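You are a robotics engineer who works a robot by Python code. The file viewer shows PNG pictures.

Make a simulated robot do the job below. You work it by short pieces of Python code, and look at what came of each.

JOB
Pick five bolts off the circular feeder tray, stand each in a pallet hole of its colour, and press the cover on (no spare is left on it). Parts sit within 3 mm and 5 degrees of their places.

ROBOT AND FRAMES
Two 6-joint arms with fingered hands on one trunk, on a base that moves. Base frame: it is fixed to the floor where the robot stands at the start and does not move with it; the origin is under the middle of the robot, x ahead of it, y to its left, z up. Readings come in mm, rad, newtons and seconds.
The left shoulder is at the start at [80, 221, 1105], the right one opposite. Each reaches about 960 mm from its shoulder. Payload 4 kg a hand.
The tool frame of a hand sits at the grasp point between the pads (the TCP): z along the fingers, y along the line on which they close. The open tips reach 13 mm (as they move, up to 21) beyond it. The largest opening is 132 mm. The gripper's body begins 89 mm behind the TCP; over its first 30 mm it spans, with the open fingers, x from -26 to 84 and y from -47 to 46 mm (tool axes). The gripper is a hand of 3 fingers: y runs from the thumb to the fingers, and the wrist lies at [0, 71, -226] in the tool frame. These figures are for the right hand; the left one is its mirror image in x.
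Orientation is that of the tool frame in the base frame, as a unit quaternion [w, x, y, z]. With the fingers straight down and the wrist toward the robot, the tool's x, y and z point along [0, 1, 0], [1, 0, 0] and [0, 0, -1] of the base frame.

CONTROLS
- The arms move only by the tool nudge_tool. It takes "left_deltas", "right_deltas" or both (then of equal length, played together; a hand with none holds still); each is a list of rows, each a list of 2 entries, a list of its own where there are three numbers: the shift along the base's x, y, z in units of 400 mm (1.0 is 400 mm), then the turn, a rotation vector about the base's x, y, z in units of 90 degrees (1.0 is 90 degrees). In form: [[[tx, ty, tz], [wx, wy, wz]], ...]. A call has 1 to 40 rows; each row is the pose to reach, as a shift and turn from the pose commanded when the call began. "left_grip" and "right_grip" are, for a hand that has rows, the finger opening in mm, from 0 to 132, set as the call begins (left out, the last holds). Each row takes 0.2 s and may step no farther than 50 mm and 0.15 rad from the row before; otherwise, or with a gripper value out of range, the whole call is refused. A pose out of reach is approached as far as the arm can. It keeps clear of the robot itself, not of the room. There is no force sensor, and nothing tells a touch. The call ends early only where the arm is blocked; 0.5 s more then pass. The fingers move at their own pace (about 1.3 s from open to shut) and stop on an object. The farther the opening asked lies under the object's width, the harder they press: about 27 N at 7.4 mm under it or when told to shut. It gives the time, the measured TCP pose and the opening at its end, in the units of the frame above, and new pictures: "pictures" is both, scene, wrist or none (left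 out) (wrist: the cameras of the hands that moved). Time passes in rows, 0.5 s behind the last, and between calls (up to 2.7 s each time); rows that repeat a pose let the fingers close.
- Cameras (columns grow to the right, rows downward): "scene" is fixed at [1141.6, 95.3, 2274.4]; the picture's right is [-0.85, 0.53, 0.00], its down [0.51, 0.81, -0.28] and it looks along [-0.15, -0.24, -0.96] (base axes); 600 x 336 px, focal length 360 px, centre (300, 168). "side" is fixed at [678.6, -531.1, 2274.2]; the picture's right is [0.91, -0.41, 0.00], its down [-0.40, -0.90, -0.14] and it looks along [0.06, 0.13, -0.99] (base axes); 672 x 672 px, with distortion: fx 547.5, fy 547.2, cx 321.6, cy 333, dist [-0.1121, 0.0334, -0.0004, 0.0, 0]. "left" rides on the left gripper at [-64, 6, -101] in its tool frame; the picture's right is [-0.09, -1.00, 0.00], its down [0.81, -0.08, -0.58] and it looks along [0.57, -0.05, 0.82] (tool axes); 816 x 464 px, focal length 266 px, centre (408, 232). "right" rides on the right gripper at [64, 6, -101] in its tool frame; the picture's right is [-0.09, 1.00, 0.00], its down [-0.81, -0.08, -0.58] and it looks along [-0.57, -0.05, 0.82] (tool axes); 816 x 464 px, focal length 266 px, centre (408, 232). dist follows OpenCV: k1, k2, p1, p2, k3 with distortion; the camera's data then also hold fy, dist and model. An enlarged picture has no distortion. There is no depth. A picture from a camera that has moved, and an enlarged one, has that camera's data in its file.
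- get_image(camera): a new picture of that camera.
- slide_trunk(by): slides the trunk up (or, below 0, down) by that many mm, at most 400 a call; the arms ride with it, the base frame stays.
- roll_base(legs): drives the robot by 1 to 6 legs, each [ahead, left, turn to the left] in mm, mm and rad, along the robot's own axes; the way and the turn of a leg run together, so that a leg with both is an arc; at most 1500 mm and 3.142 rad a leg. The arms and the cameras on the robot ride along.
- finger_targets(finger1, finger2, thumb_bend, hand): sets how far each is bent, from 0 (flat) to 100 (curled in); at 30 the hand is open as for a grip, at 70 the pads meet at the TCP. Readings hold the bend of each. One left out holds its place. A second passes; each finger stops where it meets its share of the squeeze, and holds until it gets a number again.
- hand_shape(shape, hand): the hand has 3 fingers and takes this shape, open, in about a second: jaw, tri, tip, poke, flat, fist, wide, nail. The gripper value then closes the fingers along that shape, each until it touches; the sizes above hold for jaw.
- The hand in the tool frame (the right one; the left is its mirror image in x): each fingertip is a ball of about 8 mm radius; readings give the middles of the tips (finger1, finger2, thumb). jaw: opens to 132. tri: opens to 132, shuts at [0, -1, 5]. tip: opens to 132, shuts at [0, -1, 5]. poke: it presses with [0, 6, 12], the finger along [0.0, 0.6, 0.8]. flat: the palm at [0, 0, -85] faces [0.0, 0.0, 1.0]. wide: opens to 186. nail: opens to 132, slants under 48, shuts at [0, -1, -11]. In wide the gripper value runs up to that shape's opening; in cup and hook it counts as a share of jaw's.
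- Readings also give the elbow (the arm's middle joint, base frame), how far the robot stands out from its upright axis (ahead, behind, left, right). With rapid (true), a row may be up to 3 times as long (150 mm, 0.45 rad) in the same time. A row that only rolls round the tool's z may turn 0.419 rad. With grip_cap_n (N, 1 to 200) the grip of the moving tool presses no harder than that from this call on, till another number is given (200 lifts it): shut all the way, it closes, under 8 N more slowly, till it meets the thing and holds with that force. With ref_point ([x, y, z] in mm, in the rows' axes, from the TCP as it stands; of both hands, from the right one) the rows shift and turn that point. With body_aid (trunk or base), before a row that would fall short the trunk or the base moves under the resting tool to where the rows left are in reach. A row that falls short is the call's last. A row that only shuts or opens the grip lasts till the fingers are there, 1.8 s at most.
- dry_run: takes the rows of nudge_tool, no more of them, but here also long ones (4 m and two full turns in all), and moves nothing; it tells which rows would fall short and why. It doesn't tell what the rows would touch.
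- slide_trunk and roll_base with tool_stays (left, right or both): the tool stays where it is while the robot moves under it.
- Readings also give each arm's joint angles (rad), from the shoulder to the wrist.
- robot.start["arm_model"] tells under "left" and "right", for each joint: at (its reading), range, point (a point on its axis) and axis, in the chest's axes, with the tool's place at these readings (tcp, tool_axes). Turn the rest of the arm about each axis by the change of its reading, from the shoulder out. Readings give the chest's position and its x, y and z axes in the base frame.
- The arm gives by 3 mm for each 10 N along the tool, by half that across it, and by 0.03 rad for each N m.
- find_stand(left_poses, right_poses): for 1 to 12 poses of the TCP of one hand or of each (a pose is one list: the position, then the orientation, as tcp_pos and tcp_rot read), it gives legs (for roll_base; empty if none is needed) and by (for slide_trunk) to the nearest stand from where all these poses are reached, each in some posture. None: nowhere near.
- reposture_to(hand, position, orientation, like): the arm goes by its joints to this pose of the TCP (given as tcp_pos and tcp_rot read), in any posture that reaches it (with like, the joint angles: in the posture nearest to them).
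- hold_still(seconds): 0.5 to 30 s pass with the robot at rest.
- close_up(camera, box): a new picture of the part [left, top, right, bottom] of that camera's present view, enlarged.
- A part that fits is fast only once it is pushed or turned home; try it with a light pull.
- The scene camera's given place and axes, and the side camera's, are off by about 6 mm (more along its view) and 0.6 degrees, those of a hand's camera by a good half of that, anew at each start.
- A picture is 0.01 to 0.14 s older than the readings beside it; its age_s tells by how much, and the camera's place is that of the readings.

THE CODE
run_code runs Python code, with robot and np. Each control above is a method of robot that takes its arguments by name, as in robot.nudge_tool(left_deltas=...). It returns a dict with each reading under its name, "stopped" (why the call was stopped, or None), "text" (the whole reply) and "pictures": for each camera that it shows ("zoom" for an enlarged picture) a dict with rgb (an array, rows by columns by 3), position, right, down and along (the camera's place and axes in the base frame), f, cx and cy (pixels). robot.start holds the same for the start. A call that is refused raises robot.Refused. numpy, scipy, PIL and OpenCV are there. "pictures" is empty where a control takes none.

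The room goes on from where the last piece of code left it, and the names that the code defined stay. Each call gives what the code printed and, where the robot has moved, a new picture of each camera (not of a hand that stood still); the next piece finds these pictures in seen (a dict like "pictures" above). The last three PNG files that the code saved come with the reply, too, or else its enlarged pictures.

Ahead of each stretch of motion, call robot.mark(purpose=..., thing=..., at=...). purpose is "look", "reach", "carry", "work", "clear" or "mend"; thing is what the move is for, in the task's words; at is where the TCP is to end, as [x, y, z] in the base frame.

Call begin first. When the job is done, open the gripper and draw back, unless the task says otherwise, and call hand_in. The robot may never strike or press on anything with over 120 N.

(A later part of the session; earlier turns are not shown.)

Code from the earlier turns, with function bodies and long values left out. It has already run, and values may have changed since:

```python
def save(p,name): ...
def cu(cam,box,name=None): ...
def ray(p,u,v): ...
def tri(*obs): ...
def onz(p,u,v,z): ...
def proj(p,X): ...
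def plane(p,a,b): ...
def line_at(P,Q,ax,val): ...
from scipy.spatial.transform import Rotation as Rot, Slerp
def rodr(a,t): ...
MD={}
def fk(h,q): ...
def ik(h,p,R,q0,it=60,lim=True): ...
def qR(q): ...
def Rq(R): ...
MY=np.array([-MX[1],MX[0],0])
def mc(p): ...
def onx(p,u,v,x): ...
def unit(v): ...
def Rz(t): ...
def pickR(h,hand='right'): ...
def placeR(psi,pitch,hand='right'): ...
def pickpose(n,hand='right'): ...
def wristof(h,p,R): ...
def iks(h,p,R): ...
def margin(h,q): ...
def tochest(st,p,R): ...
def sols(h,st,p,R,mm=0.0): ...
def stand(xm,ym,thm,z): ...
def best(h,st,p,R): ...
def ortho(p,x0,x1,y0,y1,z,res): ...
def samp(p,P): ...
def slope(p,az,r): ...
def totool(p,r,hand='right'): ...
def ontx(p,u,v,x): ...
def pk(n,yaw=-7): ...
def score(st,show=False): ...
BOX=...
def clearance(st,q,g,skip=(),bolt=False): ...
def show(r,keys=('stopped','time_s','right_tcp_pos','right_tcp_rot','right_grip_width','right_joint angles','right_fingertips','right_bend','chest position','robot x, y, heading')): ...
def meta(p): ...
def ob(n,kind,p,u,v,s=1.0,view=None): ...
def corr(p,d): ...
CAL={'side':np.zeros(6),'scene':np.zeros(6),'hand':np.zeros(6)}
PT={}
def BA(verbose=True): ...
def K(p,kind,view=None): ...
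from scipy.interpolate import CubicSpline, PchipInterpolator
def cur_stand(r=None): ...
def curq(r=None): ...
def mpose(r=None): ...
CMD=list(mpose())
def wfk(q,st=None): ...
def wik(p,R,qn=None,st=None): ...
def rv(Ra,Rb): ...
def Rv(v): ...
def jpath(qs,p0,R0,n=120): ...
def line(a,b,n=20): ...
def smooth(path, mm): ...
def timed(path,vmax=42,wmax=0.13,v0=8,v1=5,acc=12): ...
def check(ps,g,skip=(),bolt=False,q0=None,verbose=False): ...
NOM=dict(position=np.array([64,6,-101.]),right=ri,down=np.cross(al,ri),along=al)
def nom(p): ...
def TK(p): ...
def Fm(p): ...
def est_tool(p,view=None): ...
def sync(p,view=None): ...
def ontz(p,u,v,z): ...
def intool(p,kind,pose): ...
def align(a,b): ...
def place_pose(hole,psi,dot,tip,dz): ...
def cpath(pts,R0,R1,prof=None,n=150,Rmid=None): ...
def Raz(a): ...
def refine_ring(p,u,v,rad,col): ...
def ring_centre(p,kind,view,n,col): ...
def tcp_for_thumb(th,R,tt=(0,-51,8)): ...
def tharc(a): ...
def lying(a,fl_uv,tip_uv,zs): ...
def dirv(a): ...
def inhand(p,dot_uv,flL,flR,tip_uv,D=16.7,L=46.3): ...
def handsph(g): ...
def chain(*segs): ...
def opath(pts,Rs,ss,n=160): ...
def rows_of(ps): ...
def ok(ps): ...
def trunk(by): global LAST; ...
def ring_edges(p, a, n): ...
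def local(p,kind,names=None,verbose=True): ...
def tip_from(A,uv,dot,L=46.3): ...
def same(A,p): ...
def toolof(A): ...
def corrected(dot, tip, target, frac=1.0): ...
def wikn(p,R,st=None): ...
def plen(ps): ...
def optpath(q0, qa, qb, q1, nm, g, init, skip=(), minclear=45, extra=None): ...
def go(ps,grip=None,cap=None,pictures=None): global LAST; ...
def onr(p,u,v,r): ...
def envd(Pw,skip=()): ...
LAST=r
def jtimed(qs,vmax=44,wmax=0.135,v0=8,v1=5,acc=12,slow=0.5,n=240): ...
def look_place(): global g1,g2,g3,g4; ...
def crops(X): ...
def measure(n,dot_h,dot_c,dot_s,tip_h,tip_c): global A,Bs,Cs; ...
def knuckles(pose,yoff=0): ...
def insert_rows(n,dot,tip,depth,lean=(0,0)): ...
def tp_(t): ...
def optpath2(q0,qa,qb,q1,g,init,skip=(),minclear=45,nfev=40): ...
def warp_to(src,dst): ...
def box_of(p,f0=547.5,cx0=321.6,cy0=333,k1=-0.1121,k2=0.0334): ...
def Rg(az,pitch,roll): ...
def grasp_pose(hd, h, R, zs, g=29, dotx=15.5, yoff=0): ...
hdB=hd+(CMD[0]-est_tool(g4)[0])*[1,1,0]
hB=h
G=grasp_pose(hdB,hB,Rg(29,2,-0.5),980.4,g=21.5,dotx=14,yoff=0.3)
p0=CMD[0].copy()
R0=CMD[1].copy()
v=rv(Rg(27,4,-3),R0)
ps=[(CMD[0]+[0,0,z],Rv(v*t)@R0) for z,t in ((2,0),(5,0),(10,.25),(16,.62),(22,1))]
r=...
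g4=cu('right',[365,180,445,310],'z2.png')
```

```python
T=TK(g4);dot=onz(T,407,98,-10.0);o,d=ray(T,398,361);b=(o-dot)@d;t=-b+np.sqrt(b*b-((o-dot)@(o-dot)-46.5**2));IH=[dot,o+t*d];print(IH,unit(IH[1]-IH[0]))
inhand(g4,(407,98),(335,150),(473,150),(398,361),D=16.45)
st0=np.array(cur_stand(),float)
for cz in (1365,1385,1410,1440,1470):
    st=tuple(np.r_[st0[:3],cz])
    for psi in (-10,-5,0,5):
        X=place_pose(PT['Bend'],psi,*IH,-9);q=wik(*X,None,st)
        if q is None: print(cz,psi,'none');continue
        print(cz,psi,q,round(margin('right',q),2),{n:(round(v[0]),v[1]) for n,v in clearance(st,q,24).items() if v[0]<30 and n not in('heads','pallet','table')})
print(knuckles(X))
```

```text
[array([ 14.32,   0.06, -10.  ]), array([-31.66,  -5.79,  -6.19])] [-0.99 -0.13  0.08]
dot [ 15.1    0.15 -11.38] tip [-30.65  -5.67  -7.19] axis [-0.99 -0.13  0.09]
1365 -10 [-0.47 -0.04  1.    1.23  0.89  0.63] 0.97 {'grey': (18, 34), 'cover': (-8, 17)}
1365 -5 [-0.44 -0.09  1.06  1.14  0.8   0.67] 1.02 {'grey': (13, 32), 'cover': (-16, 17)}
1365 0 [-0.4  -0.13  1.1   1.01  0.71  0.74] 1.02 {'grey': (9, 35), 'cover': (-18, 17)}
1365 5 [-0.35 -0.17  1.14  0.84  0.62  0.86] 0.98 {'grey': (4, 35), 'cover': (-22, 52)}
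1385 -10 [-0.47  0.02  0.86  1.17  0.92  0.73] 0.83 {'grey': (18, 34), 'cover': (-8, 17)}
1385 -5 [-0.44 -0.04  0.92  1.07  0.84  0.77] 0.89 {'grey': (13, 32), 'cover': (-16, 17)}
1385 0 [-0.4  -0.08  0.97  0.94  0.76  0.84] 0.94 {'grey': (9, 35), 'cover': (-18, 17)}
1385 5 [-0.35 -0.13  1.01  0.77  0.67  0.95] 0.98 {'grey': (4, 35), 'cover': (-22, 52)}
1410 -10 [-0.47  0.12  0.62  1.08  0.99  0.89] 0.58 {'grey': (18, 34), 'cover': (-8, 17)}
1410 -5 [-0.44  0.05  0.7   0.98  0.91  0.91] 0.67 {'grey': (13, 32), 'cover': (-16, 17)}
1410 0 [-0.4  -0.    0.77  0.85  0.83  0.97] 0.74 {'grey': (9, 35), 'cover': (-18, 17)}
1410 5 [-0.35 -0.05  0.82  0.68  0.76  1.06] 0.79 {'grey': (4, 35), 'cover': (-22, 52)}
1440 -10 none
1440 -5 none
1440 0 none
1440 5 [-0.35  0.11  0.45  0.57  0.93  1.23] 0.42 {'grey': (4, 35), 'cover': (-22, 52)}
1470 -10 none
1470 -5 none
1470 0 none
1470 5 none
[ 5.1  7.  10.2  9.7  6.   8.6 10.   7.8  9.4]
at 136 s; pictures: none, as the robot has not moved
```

```python
BOX['cover']=(468,548,-200,-39,668,714);BOX['handle']=(498,516,-146,-94,668,730)
FILLED=['Rfar','Bmid','Rmid']
def headclear(pose,g,filled=None):
    hs=handsph(g);W=pose[0]+hs[:,:3]@pose[1].T;best=(99,)
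    for n in (filled or FILLED):
        for rad,top in((8.5,12.3),(7.3,18.2)):
            d=np.stack([np.linalg.norm(W[:,:2]-PT[n][:2],axis=1)-rad,W[:,2]-PT[n][2]-top],-1);v=np.linalg.norm(np.maximum(d,0),axis=1)+np.minimum(d.max(1),0)-hs[:,3]
            best=min(best,(round(float(v.min()),1),n,int(v.argmin())))
    return best
st=tuple(np.r_[st0[:3],1385])
for psi in (-45,-35,-25,-20,-15,-10,-5,0,5,10):
    X=place_pose(PT['Bend'],psi,*IH,-7.5);q=wik(*X,None,st)
    if q is None: print(psi,'none');continue
    print(psi,round(margin('right',q),2),headclear(X,8),headclear(X,24),{n:(round(v[0]),v[1]) for n,v in clearance(st,q,24).items() if v[0]<30 and n not in('heads',)})
print(handsph(8)[[0,1,2,3,18,19,20,21]],len(handsph(8)))
```

```text
-45 none
-35 none
-25 0.55 (-8.2, 'Bmid', 26) (-8.6, 'Bmid', 26) {'table': (15, 49), 'grey': (27, 28), 'pallet': (8, 27)}
-20 0.67 (-8.2, 'Bmid', 26) (-8.1, 'Bmid', 26) {'table': (15, 49), 'grey': (24, 28), 'cover': (29, 17), 'pallet': (8, 27)}
-15 0.76 (-6.9, 'Bmid', 26) (-7.9, 'Bmid', 23) {'table': (15, 49), 'grey': (21, 34), 'cover': (17, 17), 'pallet': (8, 27)}
-10 0.84 (-3.2, 'Bmid', 23) (-5.4, 'Bmid', 23) {'table': (15, 49), 'grey': (18, 34), 'cover': (8, 17), 'pallet': (8, 27)}
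-5 0.9 (0.7, 'Bmid', 23) (-3.1, 'Rmid', 20) {'table': (15, 49), 'grey': (13, 32), 'cover': (4, 17), 'pallet': (8, 27)}
0 0.95 (4.0, 'Rmid', 20) (-0.3, 'Rmid', 20) {'table': (15, 49), 'grey': (9, 35), 'cover': (3, 17), 'pallet': (8, 27), 'handle': (24, 17)}
5 0.99 (7.7, 'Rmid', 20) (4.2, 'Rmid', 20) {'table': (15, 49), 'grey': (4, 35), 'cover': (1, 17), 'pallet': (8, 27), 'handle': (14, 17)}
10 0.99 (12.2, 'Rmid', 20) (9.5, 'Rmid', 20) {'table': (15, 49), 'grey': (0, 29), 'cover': (-2, 50), 'pallet': (8, 27), 'handle': (6, 17)}
[[ 12.    12.   -11.2    8.  ]
 [ 12.    32.62 -18.14   9.3 ]
 [ 12.    51.79 -46.14  10.8 ]
 [ 12.    32.   -86.    12.  ]
 [  0.   -12.7  -11.5    8.8 ]
 [  0.   -29.05 -26.    10.  ]
 [  0.   -54.29 -47.14  11.8 ]
 [  0.   -33.   -86.    13.  ]] 35
at 136 s; pictures: none, as the robot has not moved
```

```python
f1=cu('side',[195,195,265,265],'f1.png');f2=cu('scene',[365,170,435,230],'f2.png')
L=[]
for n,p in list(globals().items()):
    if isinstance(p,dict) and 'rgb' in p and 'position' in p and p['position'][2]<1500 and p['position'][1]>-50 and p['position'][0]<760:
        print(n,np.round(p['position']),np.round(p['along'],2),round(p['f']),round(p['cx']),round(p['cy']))
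```

```text
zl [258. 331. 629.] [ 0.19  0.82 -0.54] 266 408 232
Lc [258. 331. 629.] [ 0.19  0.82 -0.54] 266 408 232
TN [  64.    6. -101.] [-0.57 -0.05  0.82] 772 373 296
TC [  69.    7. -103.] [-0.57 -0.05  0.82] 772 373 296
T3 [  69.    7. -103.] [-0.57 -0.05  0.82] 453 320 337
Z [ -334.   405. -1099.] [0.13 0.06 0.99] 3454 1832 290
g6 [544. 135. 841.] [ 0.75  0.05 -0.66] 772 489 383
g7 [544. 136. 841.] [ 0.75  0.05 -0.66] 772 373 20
at 136 s; pictures: f1.png, f2.png
```

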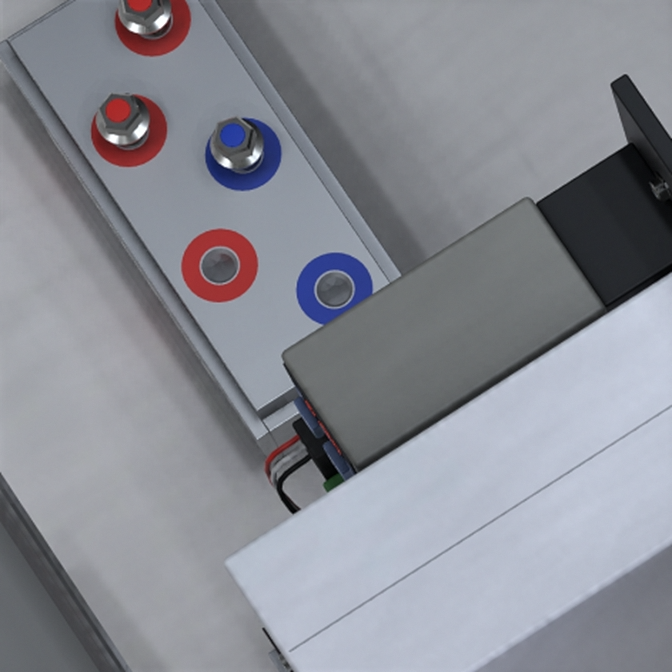

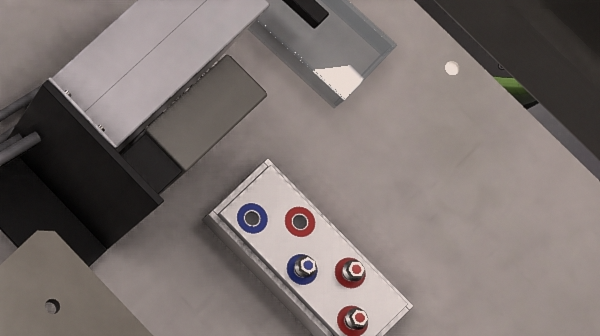

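```python
Sd=local(f1,'side',names=['Rnear','Bend','Bmid','Rmid'],verbose=False);Sc=local(f2,'scene',names=['Rnear','Bend','Bmid','Rmid'],verbose=False)
for a,b in (((283,356),(267,96)),((529,198),(185,170))):
    X,rr=tri((Sd,*a),(Sc,*b));print(X,mc(X),rr)
R1=place_pose(PT['Rmid'],-2,np.array([14.82,-0.49,-11.66]),np.array([-30.75,-6.06,-5.66]),16)[1]
Tn=corr(NOM,CAL['hand'])
def handcam(p,R):
    return dict(position=p+R@Tn['position'],right=R@Tn['right'],down=R@Tn['down'],along=R@Tn['along'],f=266.,cx=408.,cy=232.)
P1=handcam(np.array([622.5,161.9,759.0]),R1);P2=handcam(np.array([622.1,160.6,735.4]),R1)
print('check Rmid',proj(P1,PT['Rmid']),proj(P2,PT['Rmid']))
for nm,a,b in (('green low left',(693,213),(728,170)),('ctrl foot',(716,337),(748,317)),('plate foot',(487,174),(491,155))):
    X,rr=tri((P1,*a),(P2,*b));print(nm,mc(X),rr)
for uv in ((772,130),(780,160),(750,197),(700,240),(660,270),(625,280)):
    o,d=ray(P1,*uv);print(uv,[mc(o+d*(yy-mc(o)[1])/(d@MY)).round() for yy in (-85,-100,-115)])
for uv in ((268,470),(300,440),(282,495)):
    print(uv,[mc(onz(Sd,*uv,z)).round() for z in (760,790)])
```

```text
[634.44  22.18 849.28] [629.4  -82.84 849.28] [0.4, 0.4]
[717.97  35.86 852.92] [714.05 -83.13 852.92] [0.1, 0.1]
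check Rmid [402.62 295.24] [400.86 267.6 ]
green low left [620.15 -84.62 762.66] [0.3, 0.3]
ctrl foot [ 583.16 -129.    687.5 ] [0.2, 0.2]
plate foot [796.58 -73.   684.85] [0.2, 0.2]
(772, 130) [array([620., -85., 804.]), array([ 627., -100.,  801.]), array([ 633., -115.,  798.])]
(780, 160) [array([611., -85., 796.]), array([ 617., -100.,  792.]), array([ 623., -115.,  788.])]
(750, 197) [array([609., -85., 780.]), array([ 614., -100.,  775.]), array([ 620., -115.,  769.])]
(700, 240) [array([610., -85., 754.]), array([ 615., -100.,  746.]), array([ 621., -115.,  738.])]
(660, 270) [array([612., -85., 727.]), array([ 618., -100.,  717.]), array([ 624., -115.,  707.])]
(625, 280) [array([622., -85., 706.]), array([ 629., -100.,  694.]), array([ 635., -115.,  681.])]
(268, 470) [array([610., -77., 760.]), array([609., -88., 790.])]
(300, 440) [array([623., -74., 760.]), array([622., -85., 790.])]
(282, 495) [array([609., -86., 760.]), array([609., -97., 790.])]
at 136 s; pictures: none, as the robot has not moved
```

```python
BOX['grey']=(628,716,-135,-83,668,852);BOX['green']=(619,628,-120,-84.5,761,805);BOX['wire']=(607,616,-110,-85,680,805)
for lean in (0,2):
  for psi in (-8,-6,-4,-2,0,2):
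    X=place_pose(PT['Bend'],psi,*IH,-7);Q=Rv(np.radians(lean)*unit(X[1][:,2]*[1,1,0]));piv=PT['Bend'];X=(piv+Q@(X[0]-piv),Q@X[1]);Y=(X[0]-1.5*X[1][:,1],X[1])
    f=lambda X,g:{n:round(float(v[0]),1) for n,v in clearance(st,wik(*X,None,st),g).items() if v[0]<14 and n not in('heads',)}
    print(lean,psi,headclear(X,9),f(X,8),'|open',headclear(Y,22),f(Y,22))
```

```text
0 -8 (-1.6, 'Bmid', 23) {'cover': 6.5, 'pallet': 7.4, 'wire': 13.2} |open (-4.1, 'Bmid', 23) {'cover': 6.5, 'pallet': 8.1, 'wire': 12.4}
0 -6 (-0.1, 'Bmid', 23) {'cover': 4.9, 'pallet': 7.4, 'wire': 11.4} |open (-3.9, 'Rmid', 20) {'grey': 13.9, 'cover': 4.7, 'pallet': 8.1, 'wire': 10.4}
0 -4 (1.5, 'Bmid', 23) {'grey': 13.4, 'cover': 4.1, 'pallet': 7.4, 'green': 12.6, 'wire': 9.6} |open (-3.4, 'Rmid', 20) {'grey': 12.3, 'cover': 3.8, 'pallet': 8.1, 'green': 12.3, 'wire': 8.5}
0 -2 (2.8, 'Rmid', 20) {'grey': 11.5, 'cover': 3.6, 'pallet': 7.4, 'green': 10.7, 'wire': 7.9} |open (-2.5, 'Rmid', 20) {'grey': 10.8, 'cover': 3.3, 'pallet': 8.1, 'green': 10.2, 'wire': 6.7}
0 0 (3.9, 'Rmid', 20) {'grey': 9.6, 'cover': 3.1, 'pallet': 7.4, 'green': 8.8, 'wire': 6.3} |open (-1.2, 'Rmid', 20) {'grey': 8.8, 'cover': 2.8, 'pallet': 8.1, 'green': 8.1, 'wire': 5.0}
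0 2 (5.2, 'Rmid', 20) {'grey': 7.8, 'cover': 2.4, 'pallet': 7.4, 'green': 7.1, 'wire': 4.7} |open (0.3, 'Rmid', 20) {'grey': 6.8, 'cover': 2.1, 'pallet': 8.1, 'green': 6.1, 'wire': 3.3}
2 -8 (-0.5, 'Bmid', 23) {'cover': 4.4, 'pallet': 6.8, 'wire': 12.5} |open (-3.0, 'Bmid', 23) {'cover': 4.4, 'pallet': 7.3, 'wire': 11.7}
2 -6 (1.0, 'Bmid', 23) {'cover': 2.9, 'pallet': 6.8, 'green': 13.5, 'wire': 10.6} |open (-2.4, 'Rmid', 20) {'grey': 13.3, 'cover': 2.7, 'pallet': 7.3, 'green': 13.4, 'wire': 9.7}
2 -4 (2.5, 'Bmid', 23) {'grey': 12.8, 'cover': 2.3, 'pallet': 6.8, 'green': 11.4, 'wire': 8.9} |open (-1.9, 'Rmid', 20) {'grey': 11.7, 'cover': 1.9, 'pallet': 7.3, 'green': 11.2, 'wire': 7.8}
2 -2 (4.0, 'Bmid', 23) {'grey': 10.9, 'cover': 1.8, 'pallet': 6.8, 'green': 9.4, 'wire': 7.2} |open (-1.0, 'Rmid', 20) {'grey': 10.1, 'cover': 1.5, 'pallet': 7.3, 'green': 9.0, 'wire': 6.0}
2 0 (5.1, 'Rmid', 20) {'grey': 9.0, 'cover': 1.1, 'pallet': 6.8, 'green': 7.5, 'wire': 5.5} |open (0.2, 'Rmid', 20) {'grey': 8.3, 'cover': 0.9, 'pallet': 7.3, 'green': 6.9, 'wire': 4.2}
2 2 (6.4, 'Rmid', 20) {'grey': 7.2, 'cover': 0.3, 'pallet': 6.8, 'green': 5.8, 'wire': 3.9} |open (1.7, 'Rmid', 20) {'grey': 6.2, 'cover': 0.1, 'pallet': 7.3, 'green': 4.9, 'wire': 2.6}
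at 136 s; pictures: none, as the robot has not moved
```

```python
Rc=Raz(-90+12.7)
for cz in (1365,1385,1400,1415):
    st=tuple(np.r_[st0[:3],cz]);out=[]
    for nm,X,neg in (('d',(np.array([994,-321,953.]),Raz(-35)),1),('d hover',(np.array([1000,-310,1020.]),Raz(-35)),1),('Rnear',place_pose(PT['Rnear'],-3,*IH,-9),0),('Bend',place_pose(PT['Bend'],1,*IH,-9),0),('cover',(np.array([520,-35,722.]),Raz(102.7)),0),('cover2',(np.array([520,-35,722.]),Rc),0),('on',(np.array([633,137,742.]),Raz(100)),0),('on2',(np.array([633,137,742.]),Raz(-80)),0)):
        try:
            q=wikn(*X,st) if neg else wik(*X,None,st);out.append((nm,q.round(2).tolist(),round(float(margin('right',q)),2)))
        except Exception as e: out.append((nm,None))
    print(cz)
    for o in out:print('   ',o)
```

```text
1365
    ('d', [1.15, 0.7, 1.2, 0.65, -1.62, 2.04], 0.39)
    ('d hover', [1.13, 0.77, 1.28, 0.65, -1.72, 2.15], 0.29)
    ('Rnear', [-0.56, -0.06, 1.03, 1.2, 0.86, 0.64], 1.0)
    ('Bend', [-0.39, -0.14, 1.11, 0.98, 0.69, 0.76], 1.01)
    ('cover', [0.15, -0.22, 1.77, -2.75, 2.15, -2.51], -0.14)
    ('cover2', [-0.23, -0.5, 1.98, 2.54, 1.08, 1.08], 0.33)
    ('on', [0.05, 0.33, 1.18, -2.68, 2.06, -2.38], -0.05)
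    ('on2', [-0.17, 0.04, 1.57, 2.58, 1.18, 0.98], 0.29)
1385
    ('d', [1.15, 0.69, 1.17, 0.65, -1.58, 2.01], 0.43)
    ('d hover', [1.13, 0.75, 1.26, 0.65, -1.68, 2.12], 0.32)
    ('Rnear', [-0.56, -0.01, 0.89, 1.14, 0.9, 0.74], 0.86)
    ('Bend', [-0.39, -0.09, 0.98, 0.91, 0.74, 0.86], 0.95)
    ('cover', [0.15, -0.21, 1.7, -2.77, 2.1, -2.54], -0.09)
    ('cover2', [-0.23, -0.49, 1.91, 2.52, 1.03, 1.12], 0.34)
    ('on', [0.05, 0.35, 1.1, -2.69, 2.0, -2.41], 0.01)
    ('on2', [-0.17, 0.05, 1.5, 2.56, 1.13, 1.02], 0.3)
1400
    ('d', [1.15, 0.68, 1.14, 0.65, -1.55, 1.99], 0.46)
    ('d hover', [1.13, 0.73, 1.24, 0.64, -1.66, 2.1], 0.35)
    ('Rnear', [-0.56, 0.04, 0.77, 1.09, 0.93, 0.83], 0.73)
    ('Bend', [-0.39, -0.05, 0.87, 0.85, 0.78, 0.94], 0.83)
    ('cover', [0.15, -0.2, 1.65, -2.78, 2.06, -2.55], -0.05)
    ('cover2', [-0.23, -0.48, 1.86, 2.5, 1.0, 1.15], 0.36)
    ('on', [0.05, 0.36, 1.04, -2.7, 1.95, -2.43], 0.06)
    ('on2', [-0.17, 0.05, 1.45, 2.55, 1.1, 1.05], 0.31)
1415
    ('d', [1.15, 0.67, 1.1, 0.65, -1.51, 1.97], 0.49)
    ('d hover', [1.13, 0.72, 1.21, 0.64, -1.63, 2.08], 0.38)
    ('Rnear', [-0.56, 0.11, 0.6, 1.03, 0.98, 0.93], 0.57)
    ('Bend', [-0.39, 0.01, 0.73, 0.8, 0.83, 1.01], 0.7)
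    ('cover', [0.15, -0.19, 1.6, -2.78, 2.01, -2.57], -0.01)
    ('cover2', [-0.23, -0.47, 1.81, 2.49, 0.97, 1.17], 0.38)
    ('on', [0.05, 0.38, 0.97, -2.71, 1.9, -2.46], 0.11)
    ('on2', [-0.17, 0.06, 1.4, 2.54, 1.06, 1.08], 0.33)
at 136 s; pictures: none, as the robot has not moved
```

```python
X=place_pose(PT['Bend'],1.5,*IH,17);Q=Rv(np.radians(1)*unit(X[1][:,2]*[1,1,0]));piv=PT['Bend']+[0,0,17];hov=(piv+Q@(X[0]-piv)+[-1,5,0],Q@X[1])
DZ=185;HI=(hov[0]+[0,0,DZ],hov[1])
q0=curq();q1=wik(*HI);qu=wikn(CMD[0]+[-10,14,16],Rg(24,9,-7));print(q0,qu,q1)
for dz in (0,40,80,120,160,185):
    st=tuple(st0-[0,0,0,dz]);print(dz,{n:round(v[0]) for n,v in clearance(st,q1,8).items() if v[0]<40})
init=[qu+(q1-qu)*t for t in (.25,.5,.75)]
qs=optpath2(q0,[qu],[],q1,8,init,minclear=45,nfev=15)
for q in qs: print(q,wfk(q)[0].round())
ps=jtimed(qs,vmax=40,wmax=0.125);ps[-1]=HI
check(ps,8,bolt=True,verbose=True);ok(ps)
```

```text
[ 1.    0.18  1.52  0.62 -1.96  1.12] [ 0.96  0.08  1.69  0.6  -1.88  1.18] [-0.4  -0.11  1.04  0.92  0.72  0.84]
0 {}
40 {}
80 {'grey': 15}
120 {'grey': 12, 'green': 17, 'wire': 17}
160 {'grey': 12, 'cover': 40, 'heads': 38, 'green': 10, 'wire': 10}
185 {'table': 39, 'grey': 12, 'cover': 23, 'pallet': 31, 'heads': 13, 'handle': 35, 'green': 10, 'wire': 10}
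cost 131.0 15
[ 1.    0.18  1.52  0.62 -1.96  1.12] [ 805. -212. 1003.]
[ 0.96  0.08  1.69  0.6  -1.88  1.18] [ 794. -198. 1015.]
[ 0.59 -0.03  1.54  0.7  -1.24  1.11] [792. -29. 943.]
[ 0.28 -0.06  1.37  0.76 -0.58  1.02] [788.  70. 925.]
[-0.06 -0.06  1.2   0.85  0.07  0.93] [743. 123. 932.]
[-0.4  -0.11  1.04  0.92  0.72  0.84] [661.  91. 947.]
0 [ 0.99  0.15  1.57  0.61 -1.94  1.15] [ 800. -210. 1005.]
1 [ 0.96  0.09  1.67  0.6  -1.89  1.18] [ 794. -200. 1013.]
2 [ 0.89  0.04  1.7   0.61 -1.76  1.19] [ 794. -166. 1006.]
3 [ 0.82  0.01  1.68  0.63 -1.64  1.18] [ 796. -130.  992.]
4 [ 0.75 -0.01  1.64  0.65 -1.52  1.16] [796. -96. 976.]
5 [ 0.67 -0.02  1.59  0.67 -1.38  1.14] [795. -62. 959.]
6 [ 0.59 -0.03  1.53  0.7  -1.23  1.11] [792. -27. 942.]
7 [ 0.49 -0.05  1.48  0.72 -1.03  1.08] [790.   8. 928.]
8 [ 0.39 -0.06  1.43  0.74 -0.82  1.05] [790.  40. 923.]
9 [ 0.29 -0.06  1.38  0.76 -0.62  1.02] [788.  66. 925.]
10 [ 0.2  -0.06  1.33  0.8  -0.42  0.97] [782.  91. 929.]
11 [ 0.1  -0.06  1.28  0.83 -0.23  0.94] [770. 109. 930.]
12 [ 0.02 -0.06  1.24  0.83 -0.08  0.94] [758. 118. 931.]
13 [-0.04 -0.06  1.2   0.84  0.05  0.94] [746. 122. 931.]
14 [-0.11 -0.07  1.17  0.84  0.18  0.94] [731. 124. 933.]
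15 [-0.21 -0.08  1.12  0.85  0.36  0.92] [708. 121. 937.]
16 [-0.3  -0.1   1.08  0.89  0.54  0.87] [684. 108. 941.]
17 [-0.37 -0.11  1.05  0.91  0.66  0.85] [669.  97. 944.]
18 [-0.4  -0.11  1.04  0.92  0.72  0.84] [661.  91. 947.]
rows 19 joint margin (np.float64(0.066), 0) max joint step 0.21 end q [-0.4  -0.11  1.04  0.92  0.72  0.84] {'sensor': (35, 'row', 0, 'sph', 17), 'ring': (10, 'row', 0, 'sph', 53), 'wall': (29, 'row', 0, 'sph', 25), 'track': (42, 'row', 0, 'sph', 19), 'drum': (51, 'row', 0, 'sph', 53), 'plate': (5, 'row', 8, 'sph', 53), 'ctrl': (33, 'row', 7, 'sph', 53), 'ped': (27, 'row', 9, 'sph', 18)}
every row is in reach
at 136 s; pictures: scene, side
```

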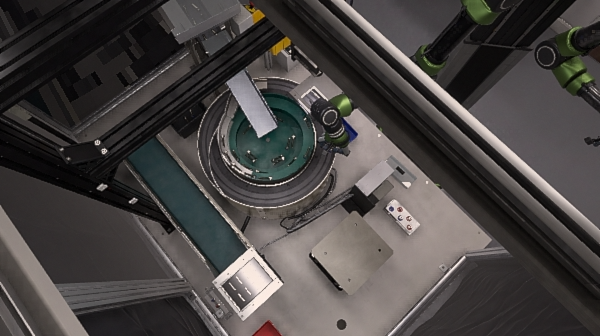

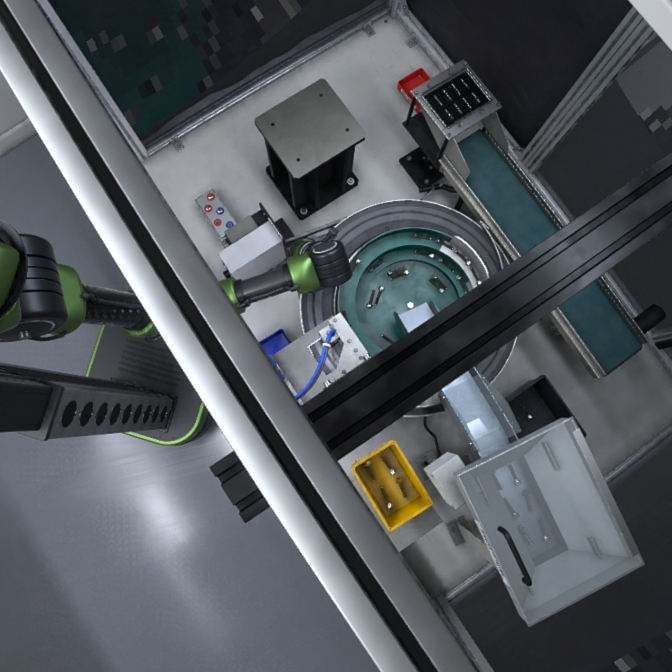

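```python
def optpath3(q0,qa,qb,q1,g,init,bolt=False,minclear=45,it=25,j2min=-0.24,skip=()):
    # damped Gauss-Newton on joint waypoints: short way, little turn, clear of the cell
    st=cur_stand();rg=MD['right']['rg'];n=32
    def build(x):
        qs=np.array([q0]+qa+list(x.reshape(-1,6))+qb+[q1]);d=np.r_[0,np.cumsum(np.linalg.norm(np.diff(qs,axis=0)*[2,2,2,1,1,1],axis=1))];d/=d[-1]
        return CubicSpline(d,qs,bc_type='natural')(np.linspace(0,1,n)),qs
    def res(x):
        Q,qs=build(x);ps=[wfk(q,st) for q in Q];P=np.array([p for p,R in ps]);Rs=Rot.from_matrix([R for p,R in ps])
        dP=np.diff(P,axis=0);dR=(Rs[1:]*Rs[:-1].inv()).as_rotvec()
        cl=np.array([min(v[0] for v in clearance(st,q,g,skip,bolt).values()) for q in Q]);need=np.minimum(minclear,np.minimum(cl[0]+9*np.arange(n)-2,cl[-1]+6*np.arange(n)[::-1]-2))
        return np.r_[dP.ravel()/30,dR.ravel()/0.1,np.diff(dP,axis=0).ravel()/10,np.diff(dR,axis=0).ravel()/0.05,np.diff(Q,axis=0).ravel()/0.35,np.maximum(need-cl,0)/4,np.maximum(j2min-Q[:,1],0)*40,np.maximum(Q-rg[:,1]+0.04,0).ravel()*80,np.maximum(rg[:,0]+0.04-Q,0).ravel()*80]
    x=np.ravel(init).astype(float);f=res(x);lam=20
    for k in range(it):
        J=np.array([(res(x+2e-3*e)-f)/2e-3 for e in np.eye(len(x))]).T;okk=False
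        for tr in range(6):
            dx=-np.linalg.solve(J.T@J+lam*np.eye(len(x)),J.T@f);f2=res(x+dx)
            if f2@f2<f@f: gain=f@f-f2@f2;x=x+dx;f=f2;lam/=2;okk=True;break
            lam*=5
        if not okk or gain<0.02:break
    print('cost',round(f@f/2,1),k);return list(build(x)[1])
init=[[0.75,-0.15,1.83,0.63,-1.37,1.18],[0.38,-0.22,1.62,0.8,-0.63,0.98],[-0.05,-0.22,1.4,0.88,0.1,0.87]]
qs=optpath3(q0,[qu],[],q1,8,init,bolt=True,minclear=45,it=12)
for q in qs: print(q,wfk(q)[0].round())
ps=jtimed(qs,vmax=40,wmax=0.125);ps[-1]=HI
check(ps,8,bolt=True,verbose=True);ok(ps)
```

```text
cost 14.7 4
[ 1.    0.18  1.52  0.62 -1.96  1.12] [ 805. -212. 1003.]
[ 0.96  0.08  1.69  0.6  -1.88  1.18] [ 794. -198. 1015.]
[ 0.77 -0.18  2.08  0.62 -1.63  1.31] [ 748. -122. 1070.]
[ 0.39 -0.24  1.7   0.71 -0.65  1.07] [781.   5. 990.]
[-0.03 -0.23  1.4   0.92  0.12  0.83] [727.  64. 963.]
[-0.4  -0.11  1.04  0.92  0.72  0.84] [661.  91. 947.]
0 [ 0.99  0.15  1.56  0.61 -1.93  1.14] [ 802. -208. 1003.]
1 [ 0.96  0.09  1.67  0.6  -1.88  1.18] [ 795. -198. 1012.]
2 [ 0.91 -0.01  1.84  0.6  -1.82  1.24] [ 778. -178. 1033.]
3 [ 0.85 -0.11  1.99  0.61 -1.75  1.29] [ 760. -153. 1056.]
4 [ 0.77 -0.19  2.08  0.62 -1.62  1.31] [ 748. -120. 1070.]
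5 [ 0.68 -0.23  2.06  0.63 -1.42  1.29] [ 754.  -85. 1063.]
6 [ 0.6  -0.24  1.97  0.65 -1.2   1.24] [ 767.  -55. 1044.]
7 [ 0.52 -0.24  1.86  0.67 -0.97  1.17] [ 777.  -27. 1019.]
8 [ 0.42 -0.24  1.72  0.7  -0.71  1.09] [781.  -0. 994.]
9 [ 0.31 -0.24  1.62  0.79 -0.47  0.97] [775.  26. 982.]
10 [ 0.19 -0.24  1.54  0.88 -0.25  0.86] [761.  45. 974.]
11 [ 0.09 -0.24  1.48  0.89 -0.07  0.85] [745.  54. 968.]
12 [-0.   -0.23  1.42  0.89  0.08  0.85] [731.  63. 964.]
13 [-0.12 -0.21  1.32  0.9   0.28  0.85] [712.  73. 958.]
14 [-0.27 -0.17  1.18  0.93  0.51  0.83] [687.  82. 949.]
15 [-0.36 -0.13  1.08  0.93  0.65  0.84] [670.  89. 947.]
16 [-0.4  -0.11  1.04  0.92  0.72  0.84] [661.  91. 947.]
rows 17 joint margin (np.float64(0.076), 0) max joint step 0.26 end q [-0.4  -0.11  1.04  0.92  0.72  0.84] {'sensor': (37, 'row', 0, 'sph', 17), 'ring': (8, 'row', 0, 'sph', 53), 'wall': (29, 'row', 0, 'sph', 23), 'track': (41, 'row', 0, 'sph', 19), 'drum': (48, 'row', 0, 'sph', 53), 'ped': (51, 'row', 9, 'sph', 18), 'plate': (44, 'row', 11, 'sph', 53)}
every row is in reach
at 136 s; pictures: scene, side
```

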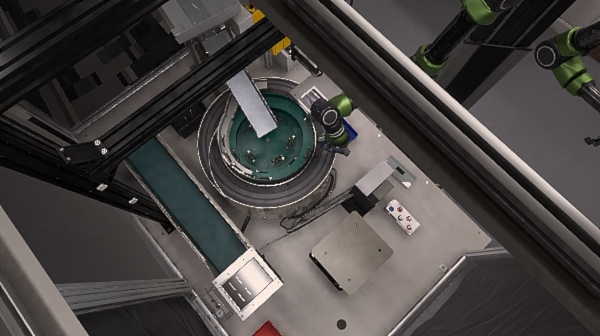

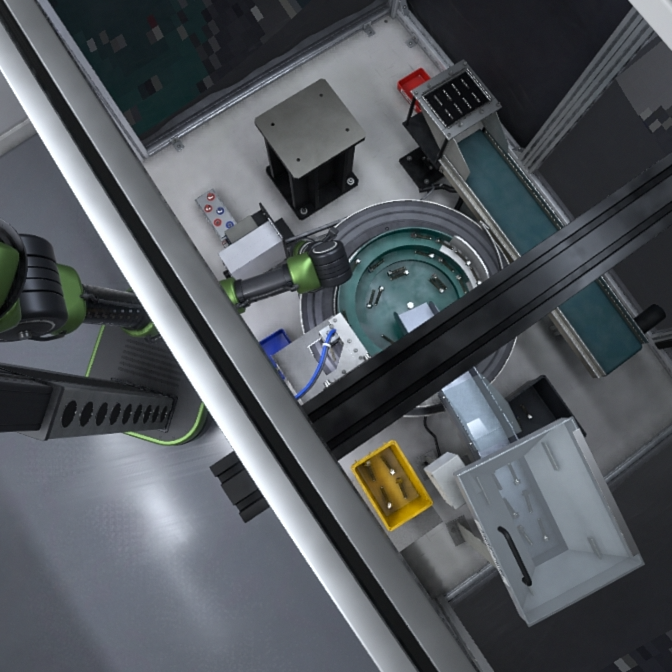

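```python
qs2=list(qs);qs2[2]=np.array([0.74,-0.15,1.87,0.63,-1.42,1.22]);qs2[3]=np.array([0.38,-0.225,1.68,0.73,-0.62,1.05]);qs2[4]=np.array([-0.03,-0.22,1.4,0.9,0.12,0.85])
ps=jtimed(qs2,vmax=40,wmax=0.125);ps[-1]=HI
check(ps,8,bolt=True,verbose=True)
cl=min(min(v[0] for n,v in clearance(cur_stand(),wik(p,R,q0),8,(),True).items()) for p,R in ps[4:]);print(cl)
if ok(ps) and cl>30:
    robot.mark(purpose='carry',thing='blue bolt',at=list(map(float,hov[0].round())))
    r=go(ps)
    g4=cu('right',[365,180,445,310],'z2.png')
```

```text
0 [ 0.99  0.15  1.57  0.61 -1.94  1.15] [ 801. -209. 1005.]
1 [ 0.96  0.09  1.67  0.6  -1.88  1.18] [ 794. -198. 1013.]
2 [ 0.9  -0.01  1.78  0.6  -1.75  1.21] [ 786. -170. 1016.]
3 [ 0.81 -0.09  1.85  0.62 -1.58  1.23] [ 780. -134. 1016.]
4 [ 0.73 -0.16  1.87  0.63 -1.39  1.22] [ 777.  -98. 1014.]
5 [ 0.64 -0.2   1.85  0.65 -1.19  1.19] [ 780.  -65. 1009.]
6 [ 0.54 -0.22  1.8   0.68 -0.97  1.15] [ 785.  -34. 1004.]
7 [ 0.44 -0.22  1.73  0.71 -0.75  1.09] [787.  -3. 997.]
8 [ 0.33 -0.23  1.65  0.77 -0.52  1.  ] [783.  26. 992.]
9 [ 0.21 -0.23  1.57  0.86 -0.29  0.89] [769.  50. 986.]
10 [ 0.1  -0.23  1.49  0.88 -0.09  0.87] [751.  61. 977.]
11 [ 0.   -0.22  1.42  0.88  0.07  0.87] [736.  69. 970.]
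12 [-0.12 -0.2   1.33  0.88  0.26  0.87] [715.  78. 961.]
13 [-0.26 -0.16  1.18  0.92  0.5   0.84] [689.  85. 950.]
14 [-0.35 -0.13  1.08  0.92  0.65  0.84] [671.  90. 947.]
15 [-0.4  -0.11  1.04  0.92  0.72  0.84] [661.  91. 947.]
rows 16 joint margin (np.float64(0.07), 0) max joint step 0.24 end q [-0.4  -0.11  1.04  0.92  0.72  0.84] {'sensor': (36, 'row', 0, 'sph', 17), 'ring': (10, 'row', 0, 'sph', 53), 'wall': (30, 'row', 0, 'sph', 25), 'track': (42, 'row', 0, 'sph', 19), 'drum': (50, 'row', 0, 'sph', 53), 'ped': (45, 'row', 8, 'sph', 18), 'plate': (50, 'row', 11, 'sph', 53)}
45.48921669882709
every row is in reach
t 140.1 stopped None tcp [661.4  92.2 946. ] err [-0.   0.7 -0.8] rot err [-0.11 -0.17  0.02] grip 5.3 q [-0.39 -0.12  1.05  0.92  0.72  0.84] chest z 1584.9
at 140 s; pictures: scene, right, side, z2.png
```

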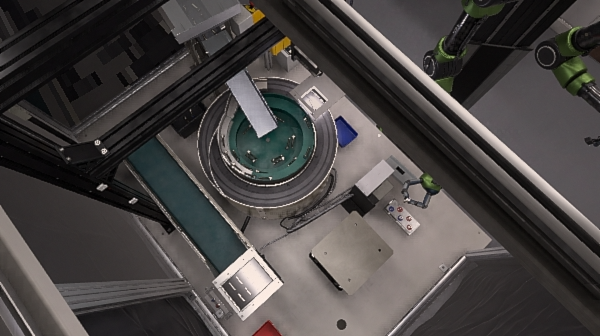

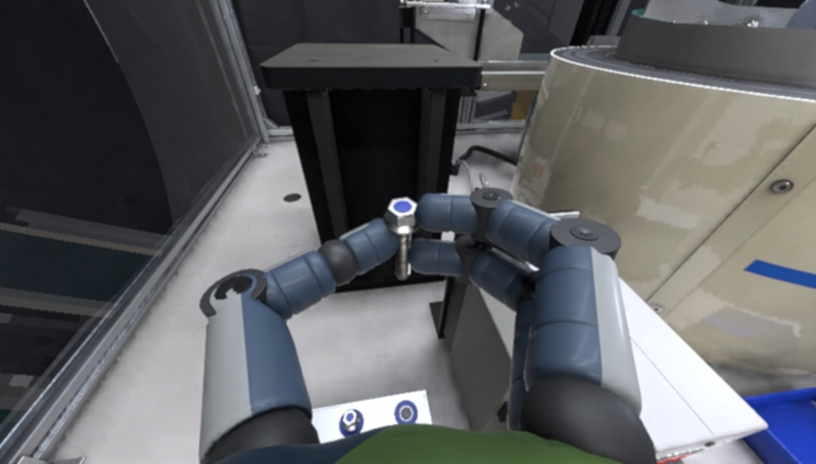

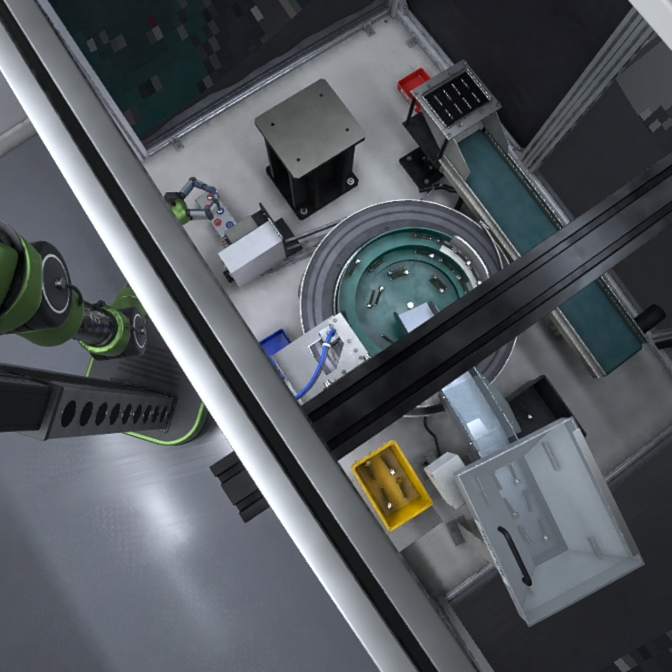

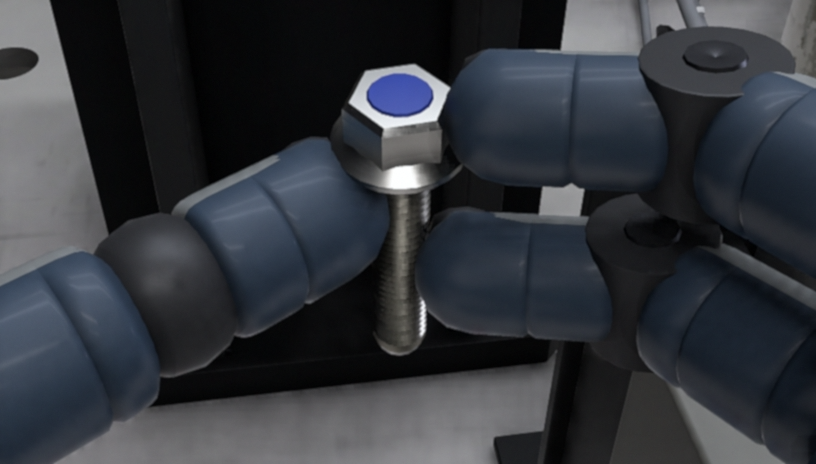

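```python
print(r['right_fingertips'])
inhand(g4,(400,95),(331,143),(467,143),(400,339),D=16.45)
T=TK(g4)
for z in (-10.5,-9.5,-8.5,-7.5):
    dot=onz(T,400,95,z);o,d=ray(T,400,339);b=(o-dot)@d;t=-b+np.sqrt(b*b-((o-dot)@(o-dot)-46.5**2));print(dot,o+t*d)
Ac=K(g4,'hand');Xd=Ac['position']+ray(Ac,400,95)[1]*108
u,v=proj(K(seen['scene'],'scene'),Xd-[0,0,20]).astype(int);f2=cu('scene',[u-14,v-8,u+14,v+8],'f2.png');print(u,v)
```

```text
[[12.3, 11.4, -11.5], [-12.2, 6.4, -10.9], [-1.0, -12.6, -12.0]]
dot [14.5  -0.74 -9.49] tip [-31.    -5.47  -2.31] axis [-0.98 -0.1   0.15]
[ 15.07  -0.67 -10.5 ] [-30.54  -5.42  -2.78]
[14.51 -0.74 -9.5 ] [-31.16  -5.49  -2.14]
[13.95 -0.81 -8.5 ] [-31.78  -5.56  -1.5 ]
[13.39 -0.88 -7.5 ] [-32.39  -5.63  -0.86]
408 199
at 140 s; pictures: f2.png
```

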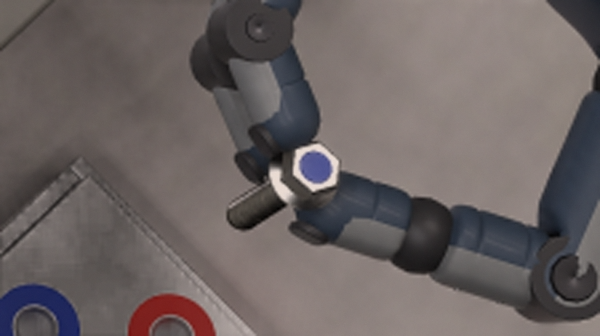

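```python
robot.mark(purpose='carry',thing='blue bolt',at=list(map(float,hov[0].round())))
trunk(-184)
print(LAST['time_s'],mpose()[0],LAST['right_fingertips'])
look_place();crops(PT['Bend']+[0,0,38])
```

```text
trunk None [146.1, -141.4, 1402.2] err [ 0.17 -0.69 -0.18] grip 4.9
142.9 [661.6  90.8 763.9] [[11.9, 12.0, -9.8], [-11.7, 6.2, -11.9], [-1.0, -12.6, -12.0]]
scene crop origin 172 56 scale 8.0
side crop origin 409 326 scale 4.0
at 143 s; pictures: scene, right, left, side, z1.png, z2.png, z3.png
```

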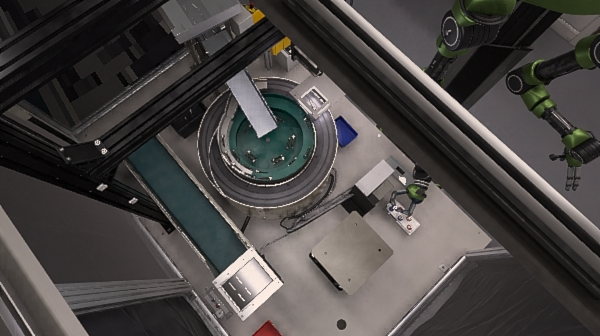

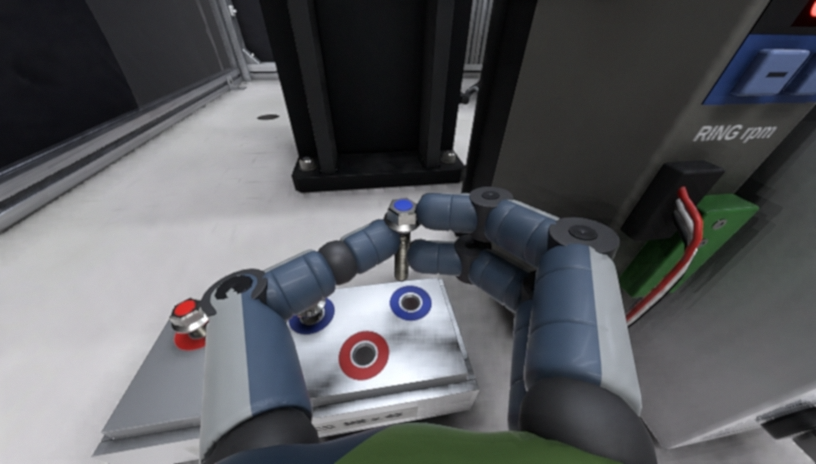

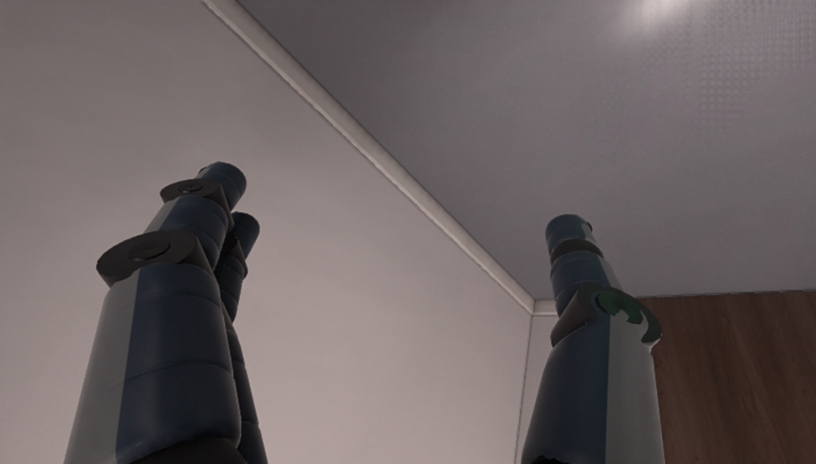

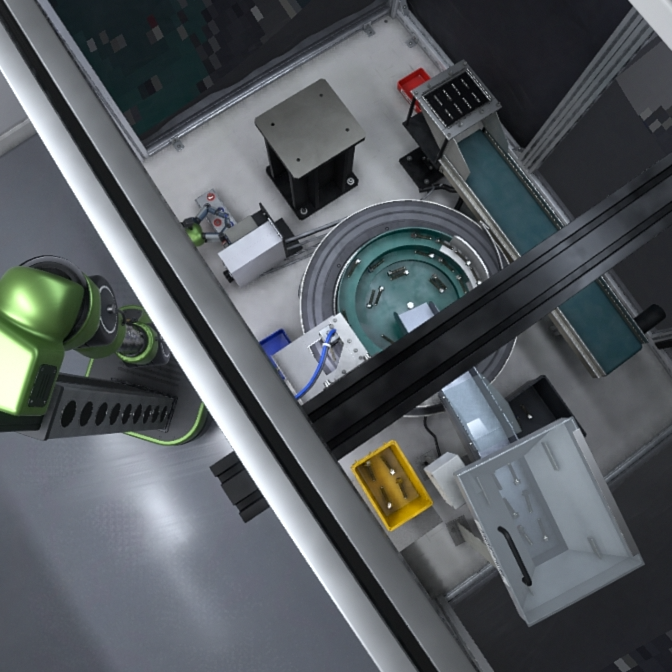

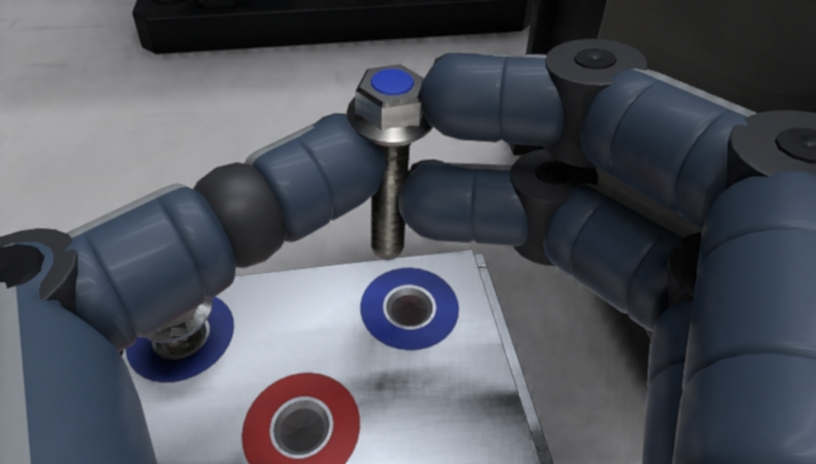

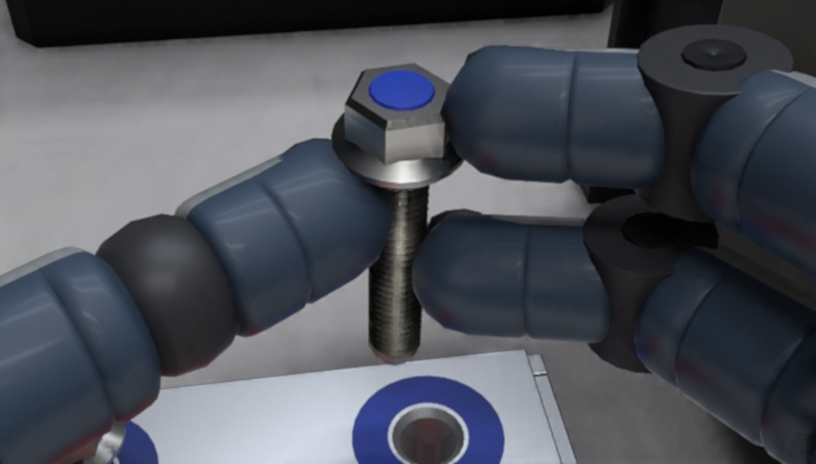

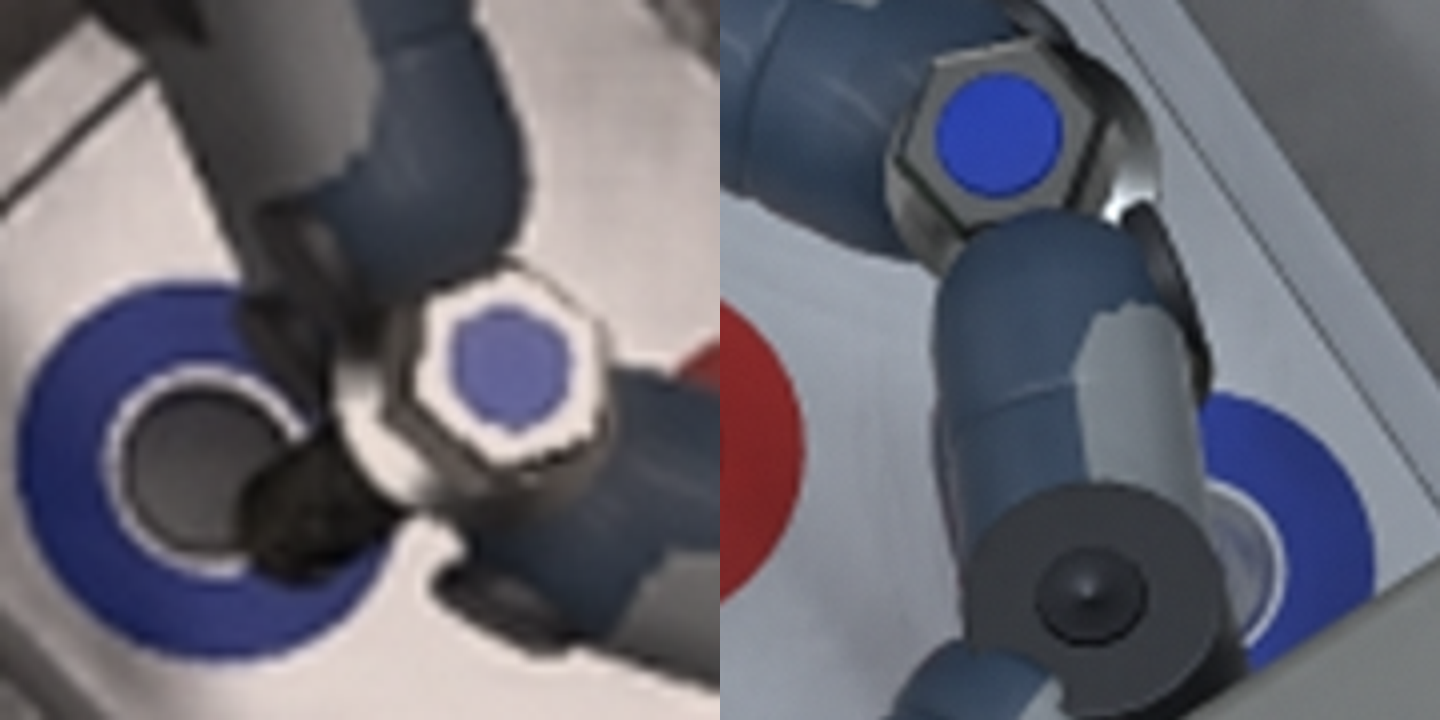

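```python
CMD0=[CMD[0].copy(),CMD[1].copy()]
dot,tip=measure('Bend',(401.5,90),(235.35,101.6),(478.35,359.1),(394,346),(208.7,120.6))
print(CMD0[0],CMD[0],'axis',unit(tip-dot))
st=cur_stand();q=curq()
for lean in ((0,0),(0,1)):
  for dep in (7,8.5):
    rows=insert_rows('Bend',dot,tip,dep,lean);X=rows[-1]
    f=lambda X,g:{n:round(float(v[0]),1) for n,v in clearance(st,wik(*X,q),g).items() if v[0]<14 and n not in('heads',)}
    print(lean,dep,X[0],headclear(X,8),f(X,8),'|open',headclear(X,22),f(X,22),np.degrees(rv(X[1],CMD[1])))
for x in rows: print(x[0])
```

```text
dot [ 1.2   4.83 64.63] [0.0, 0.1, 0.1] tip [ 2.67  5.49 17.97] [0.0, 0.0] by length [ 2.42  5.52 18.25] tool [ 0.86 -0.1  -1.36] in hand [14.7  -0.57 -8.68] [-31.33  -6.35  -3.37]
[661.43  91.49 764.08] [662.28  91.39 762.72] axis [ 0.03  0.01 -1.  ]
(0, 0) 7 [660.64  86.34 737.46] (6.1, 'Rmid', 20) {'grey': 8.7, 'cover': 7.9, 'pallet': 7.3, 'green': 7.1, 'wire': 4.7} |open (2.7, 'Rmid', 20) {'grey': 6.9, 'cover': 7.9, 'pallet': 8.2, 'green': 5.2, 'wire': 1.9} [-0.84  1.66 -0.  ]
(0, 0) 8.5 [660.64  86.34 735.96] (5.8, 'Rmid', 20) {'grey': 8.7, 'cover': 6.5, 'pallet': 5.8, 'green': 7.2, 'wire': 4.7} |open (2.3, 'Rmid', 20) {'grey': 6.9, 'cover': 6.5, 'pallet': 6.7, 'green': 5.2, 'wire': 1.9} [-0.84  1.66 -0.  ]
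(0, 1) 7 [660.64  85.8  737.41] (6.9, 'Rmid', 20) {'grey': 8.3, 'cover': 7.1, 'pallet': 7.1, 'green': 6.3, 'wire': 4.2} |open (3.5, 'Rmid', 20) {'grey': 6.4, 'cover': 7.1, 'pallet': 7.8, 'green': 4.4, 'wire': 1.4} [0.16 1.66 0.03]
(0, 1) 8.5 [660.64  85.8  735.91] (6.5, 'Rmid', 20) {'grey': 8.3, 'cover': 5.7, 'pallet': 5.6, 'green': 6.5, 'wire': 4.2} |open (3.0, 'Rmid', 20) {'grey': 6.4, 'cover': 5.7, 'pallet': 6.3, 'green': 4.5, 'wire': 1.4} [0.16 1.66 0.03]
[660.64  85.8  757.45]
[660.64  85.8  752.02]
[660.64  85.8  746.91]
[660.64  85.8  743.91]
[660.64  85.8  740.91]
[660.64  85.8  737.11]
[660.64  85.8  735.91]
at 143 s; pictures: none, as the robot has not moved
```

```python
rows=insert_rows('Bend',dot,tip,8.5)
robot.mark(purpose='carry',thing='blue bolt',at=list(map(float,rows[-1][0].round())))
r=go(rows)
print(r['right_fingertips'])
look_place();crops(PT['Bend']+[0,0,25])
```

```text
t 144.6 stopped None tcp [659.   87.1 737. ] err [-1.6  0.8  1. ] rot err [-0.03 -0.22  0.04] grip 4.9 q [-0.39 -0.07  0.92  0.87  0.74  0.93] chest z 1402.2
[[11.9, 12.0, -9.8], [-11.7, 6.2, -11.9], [-1.0, -12.6, -12.0]]
scene crop origin 165 61 scale 8.0
side crop origin 418 344 scale 4.0
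at 145 s; pictures: scene, right, side, z1.png, z2.png, z3.png
```

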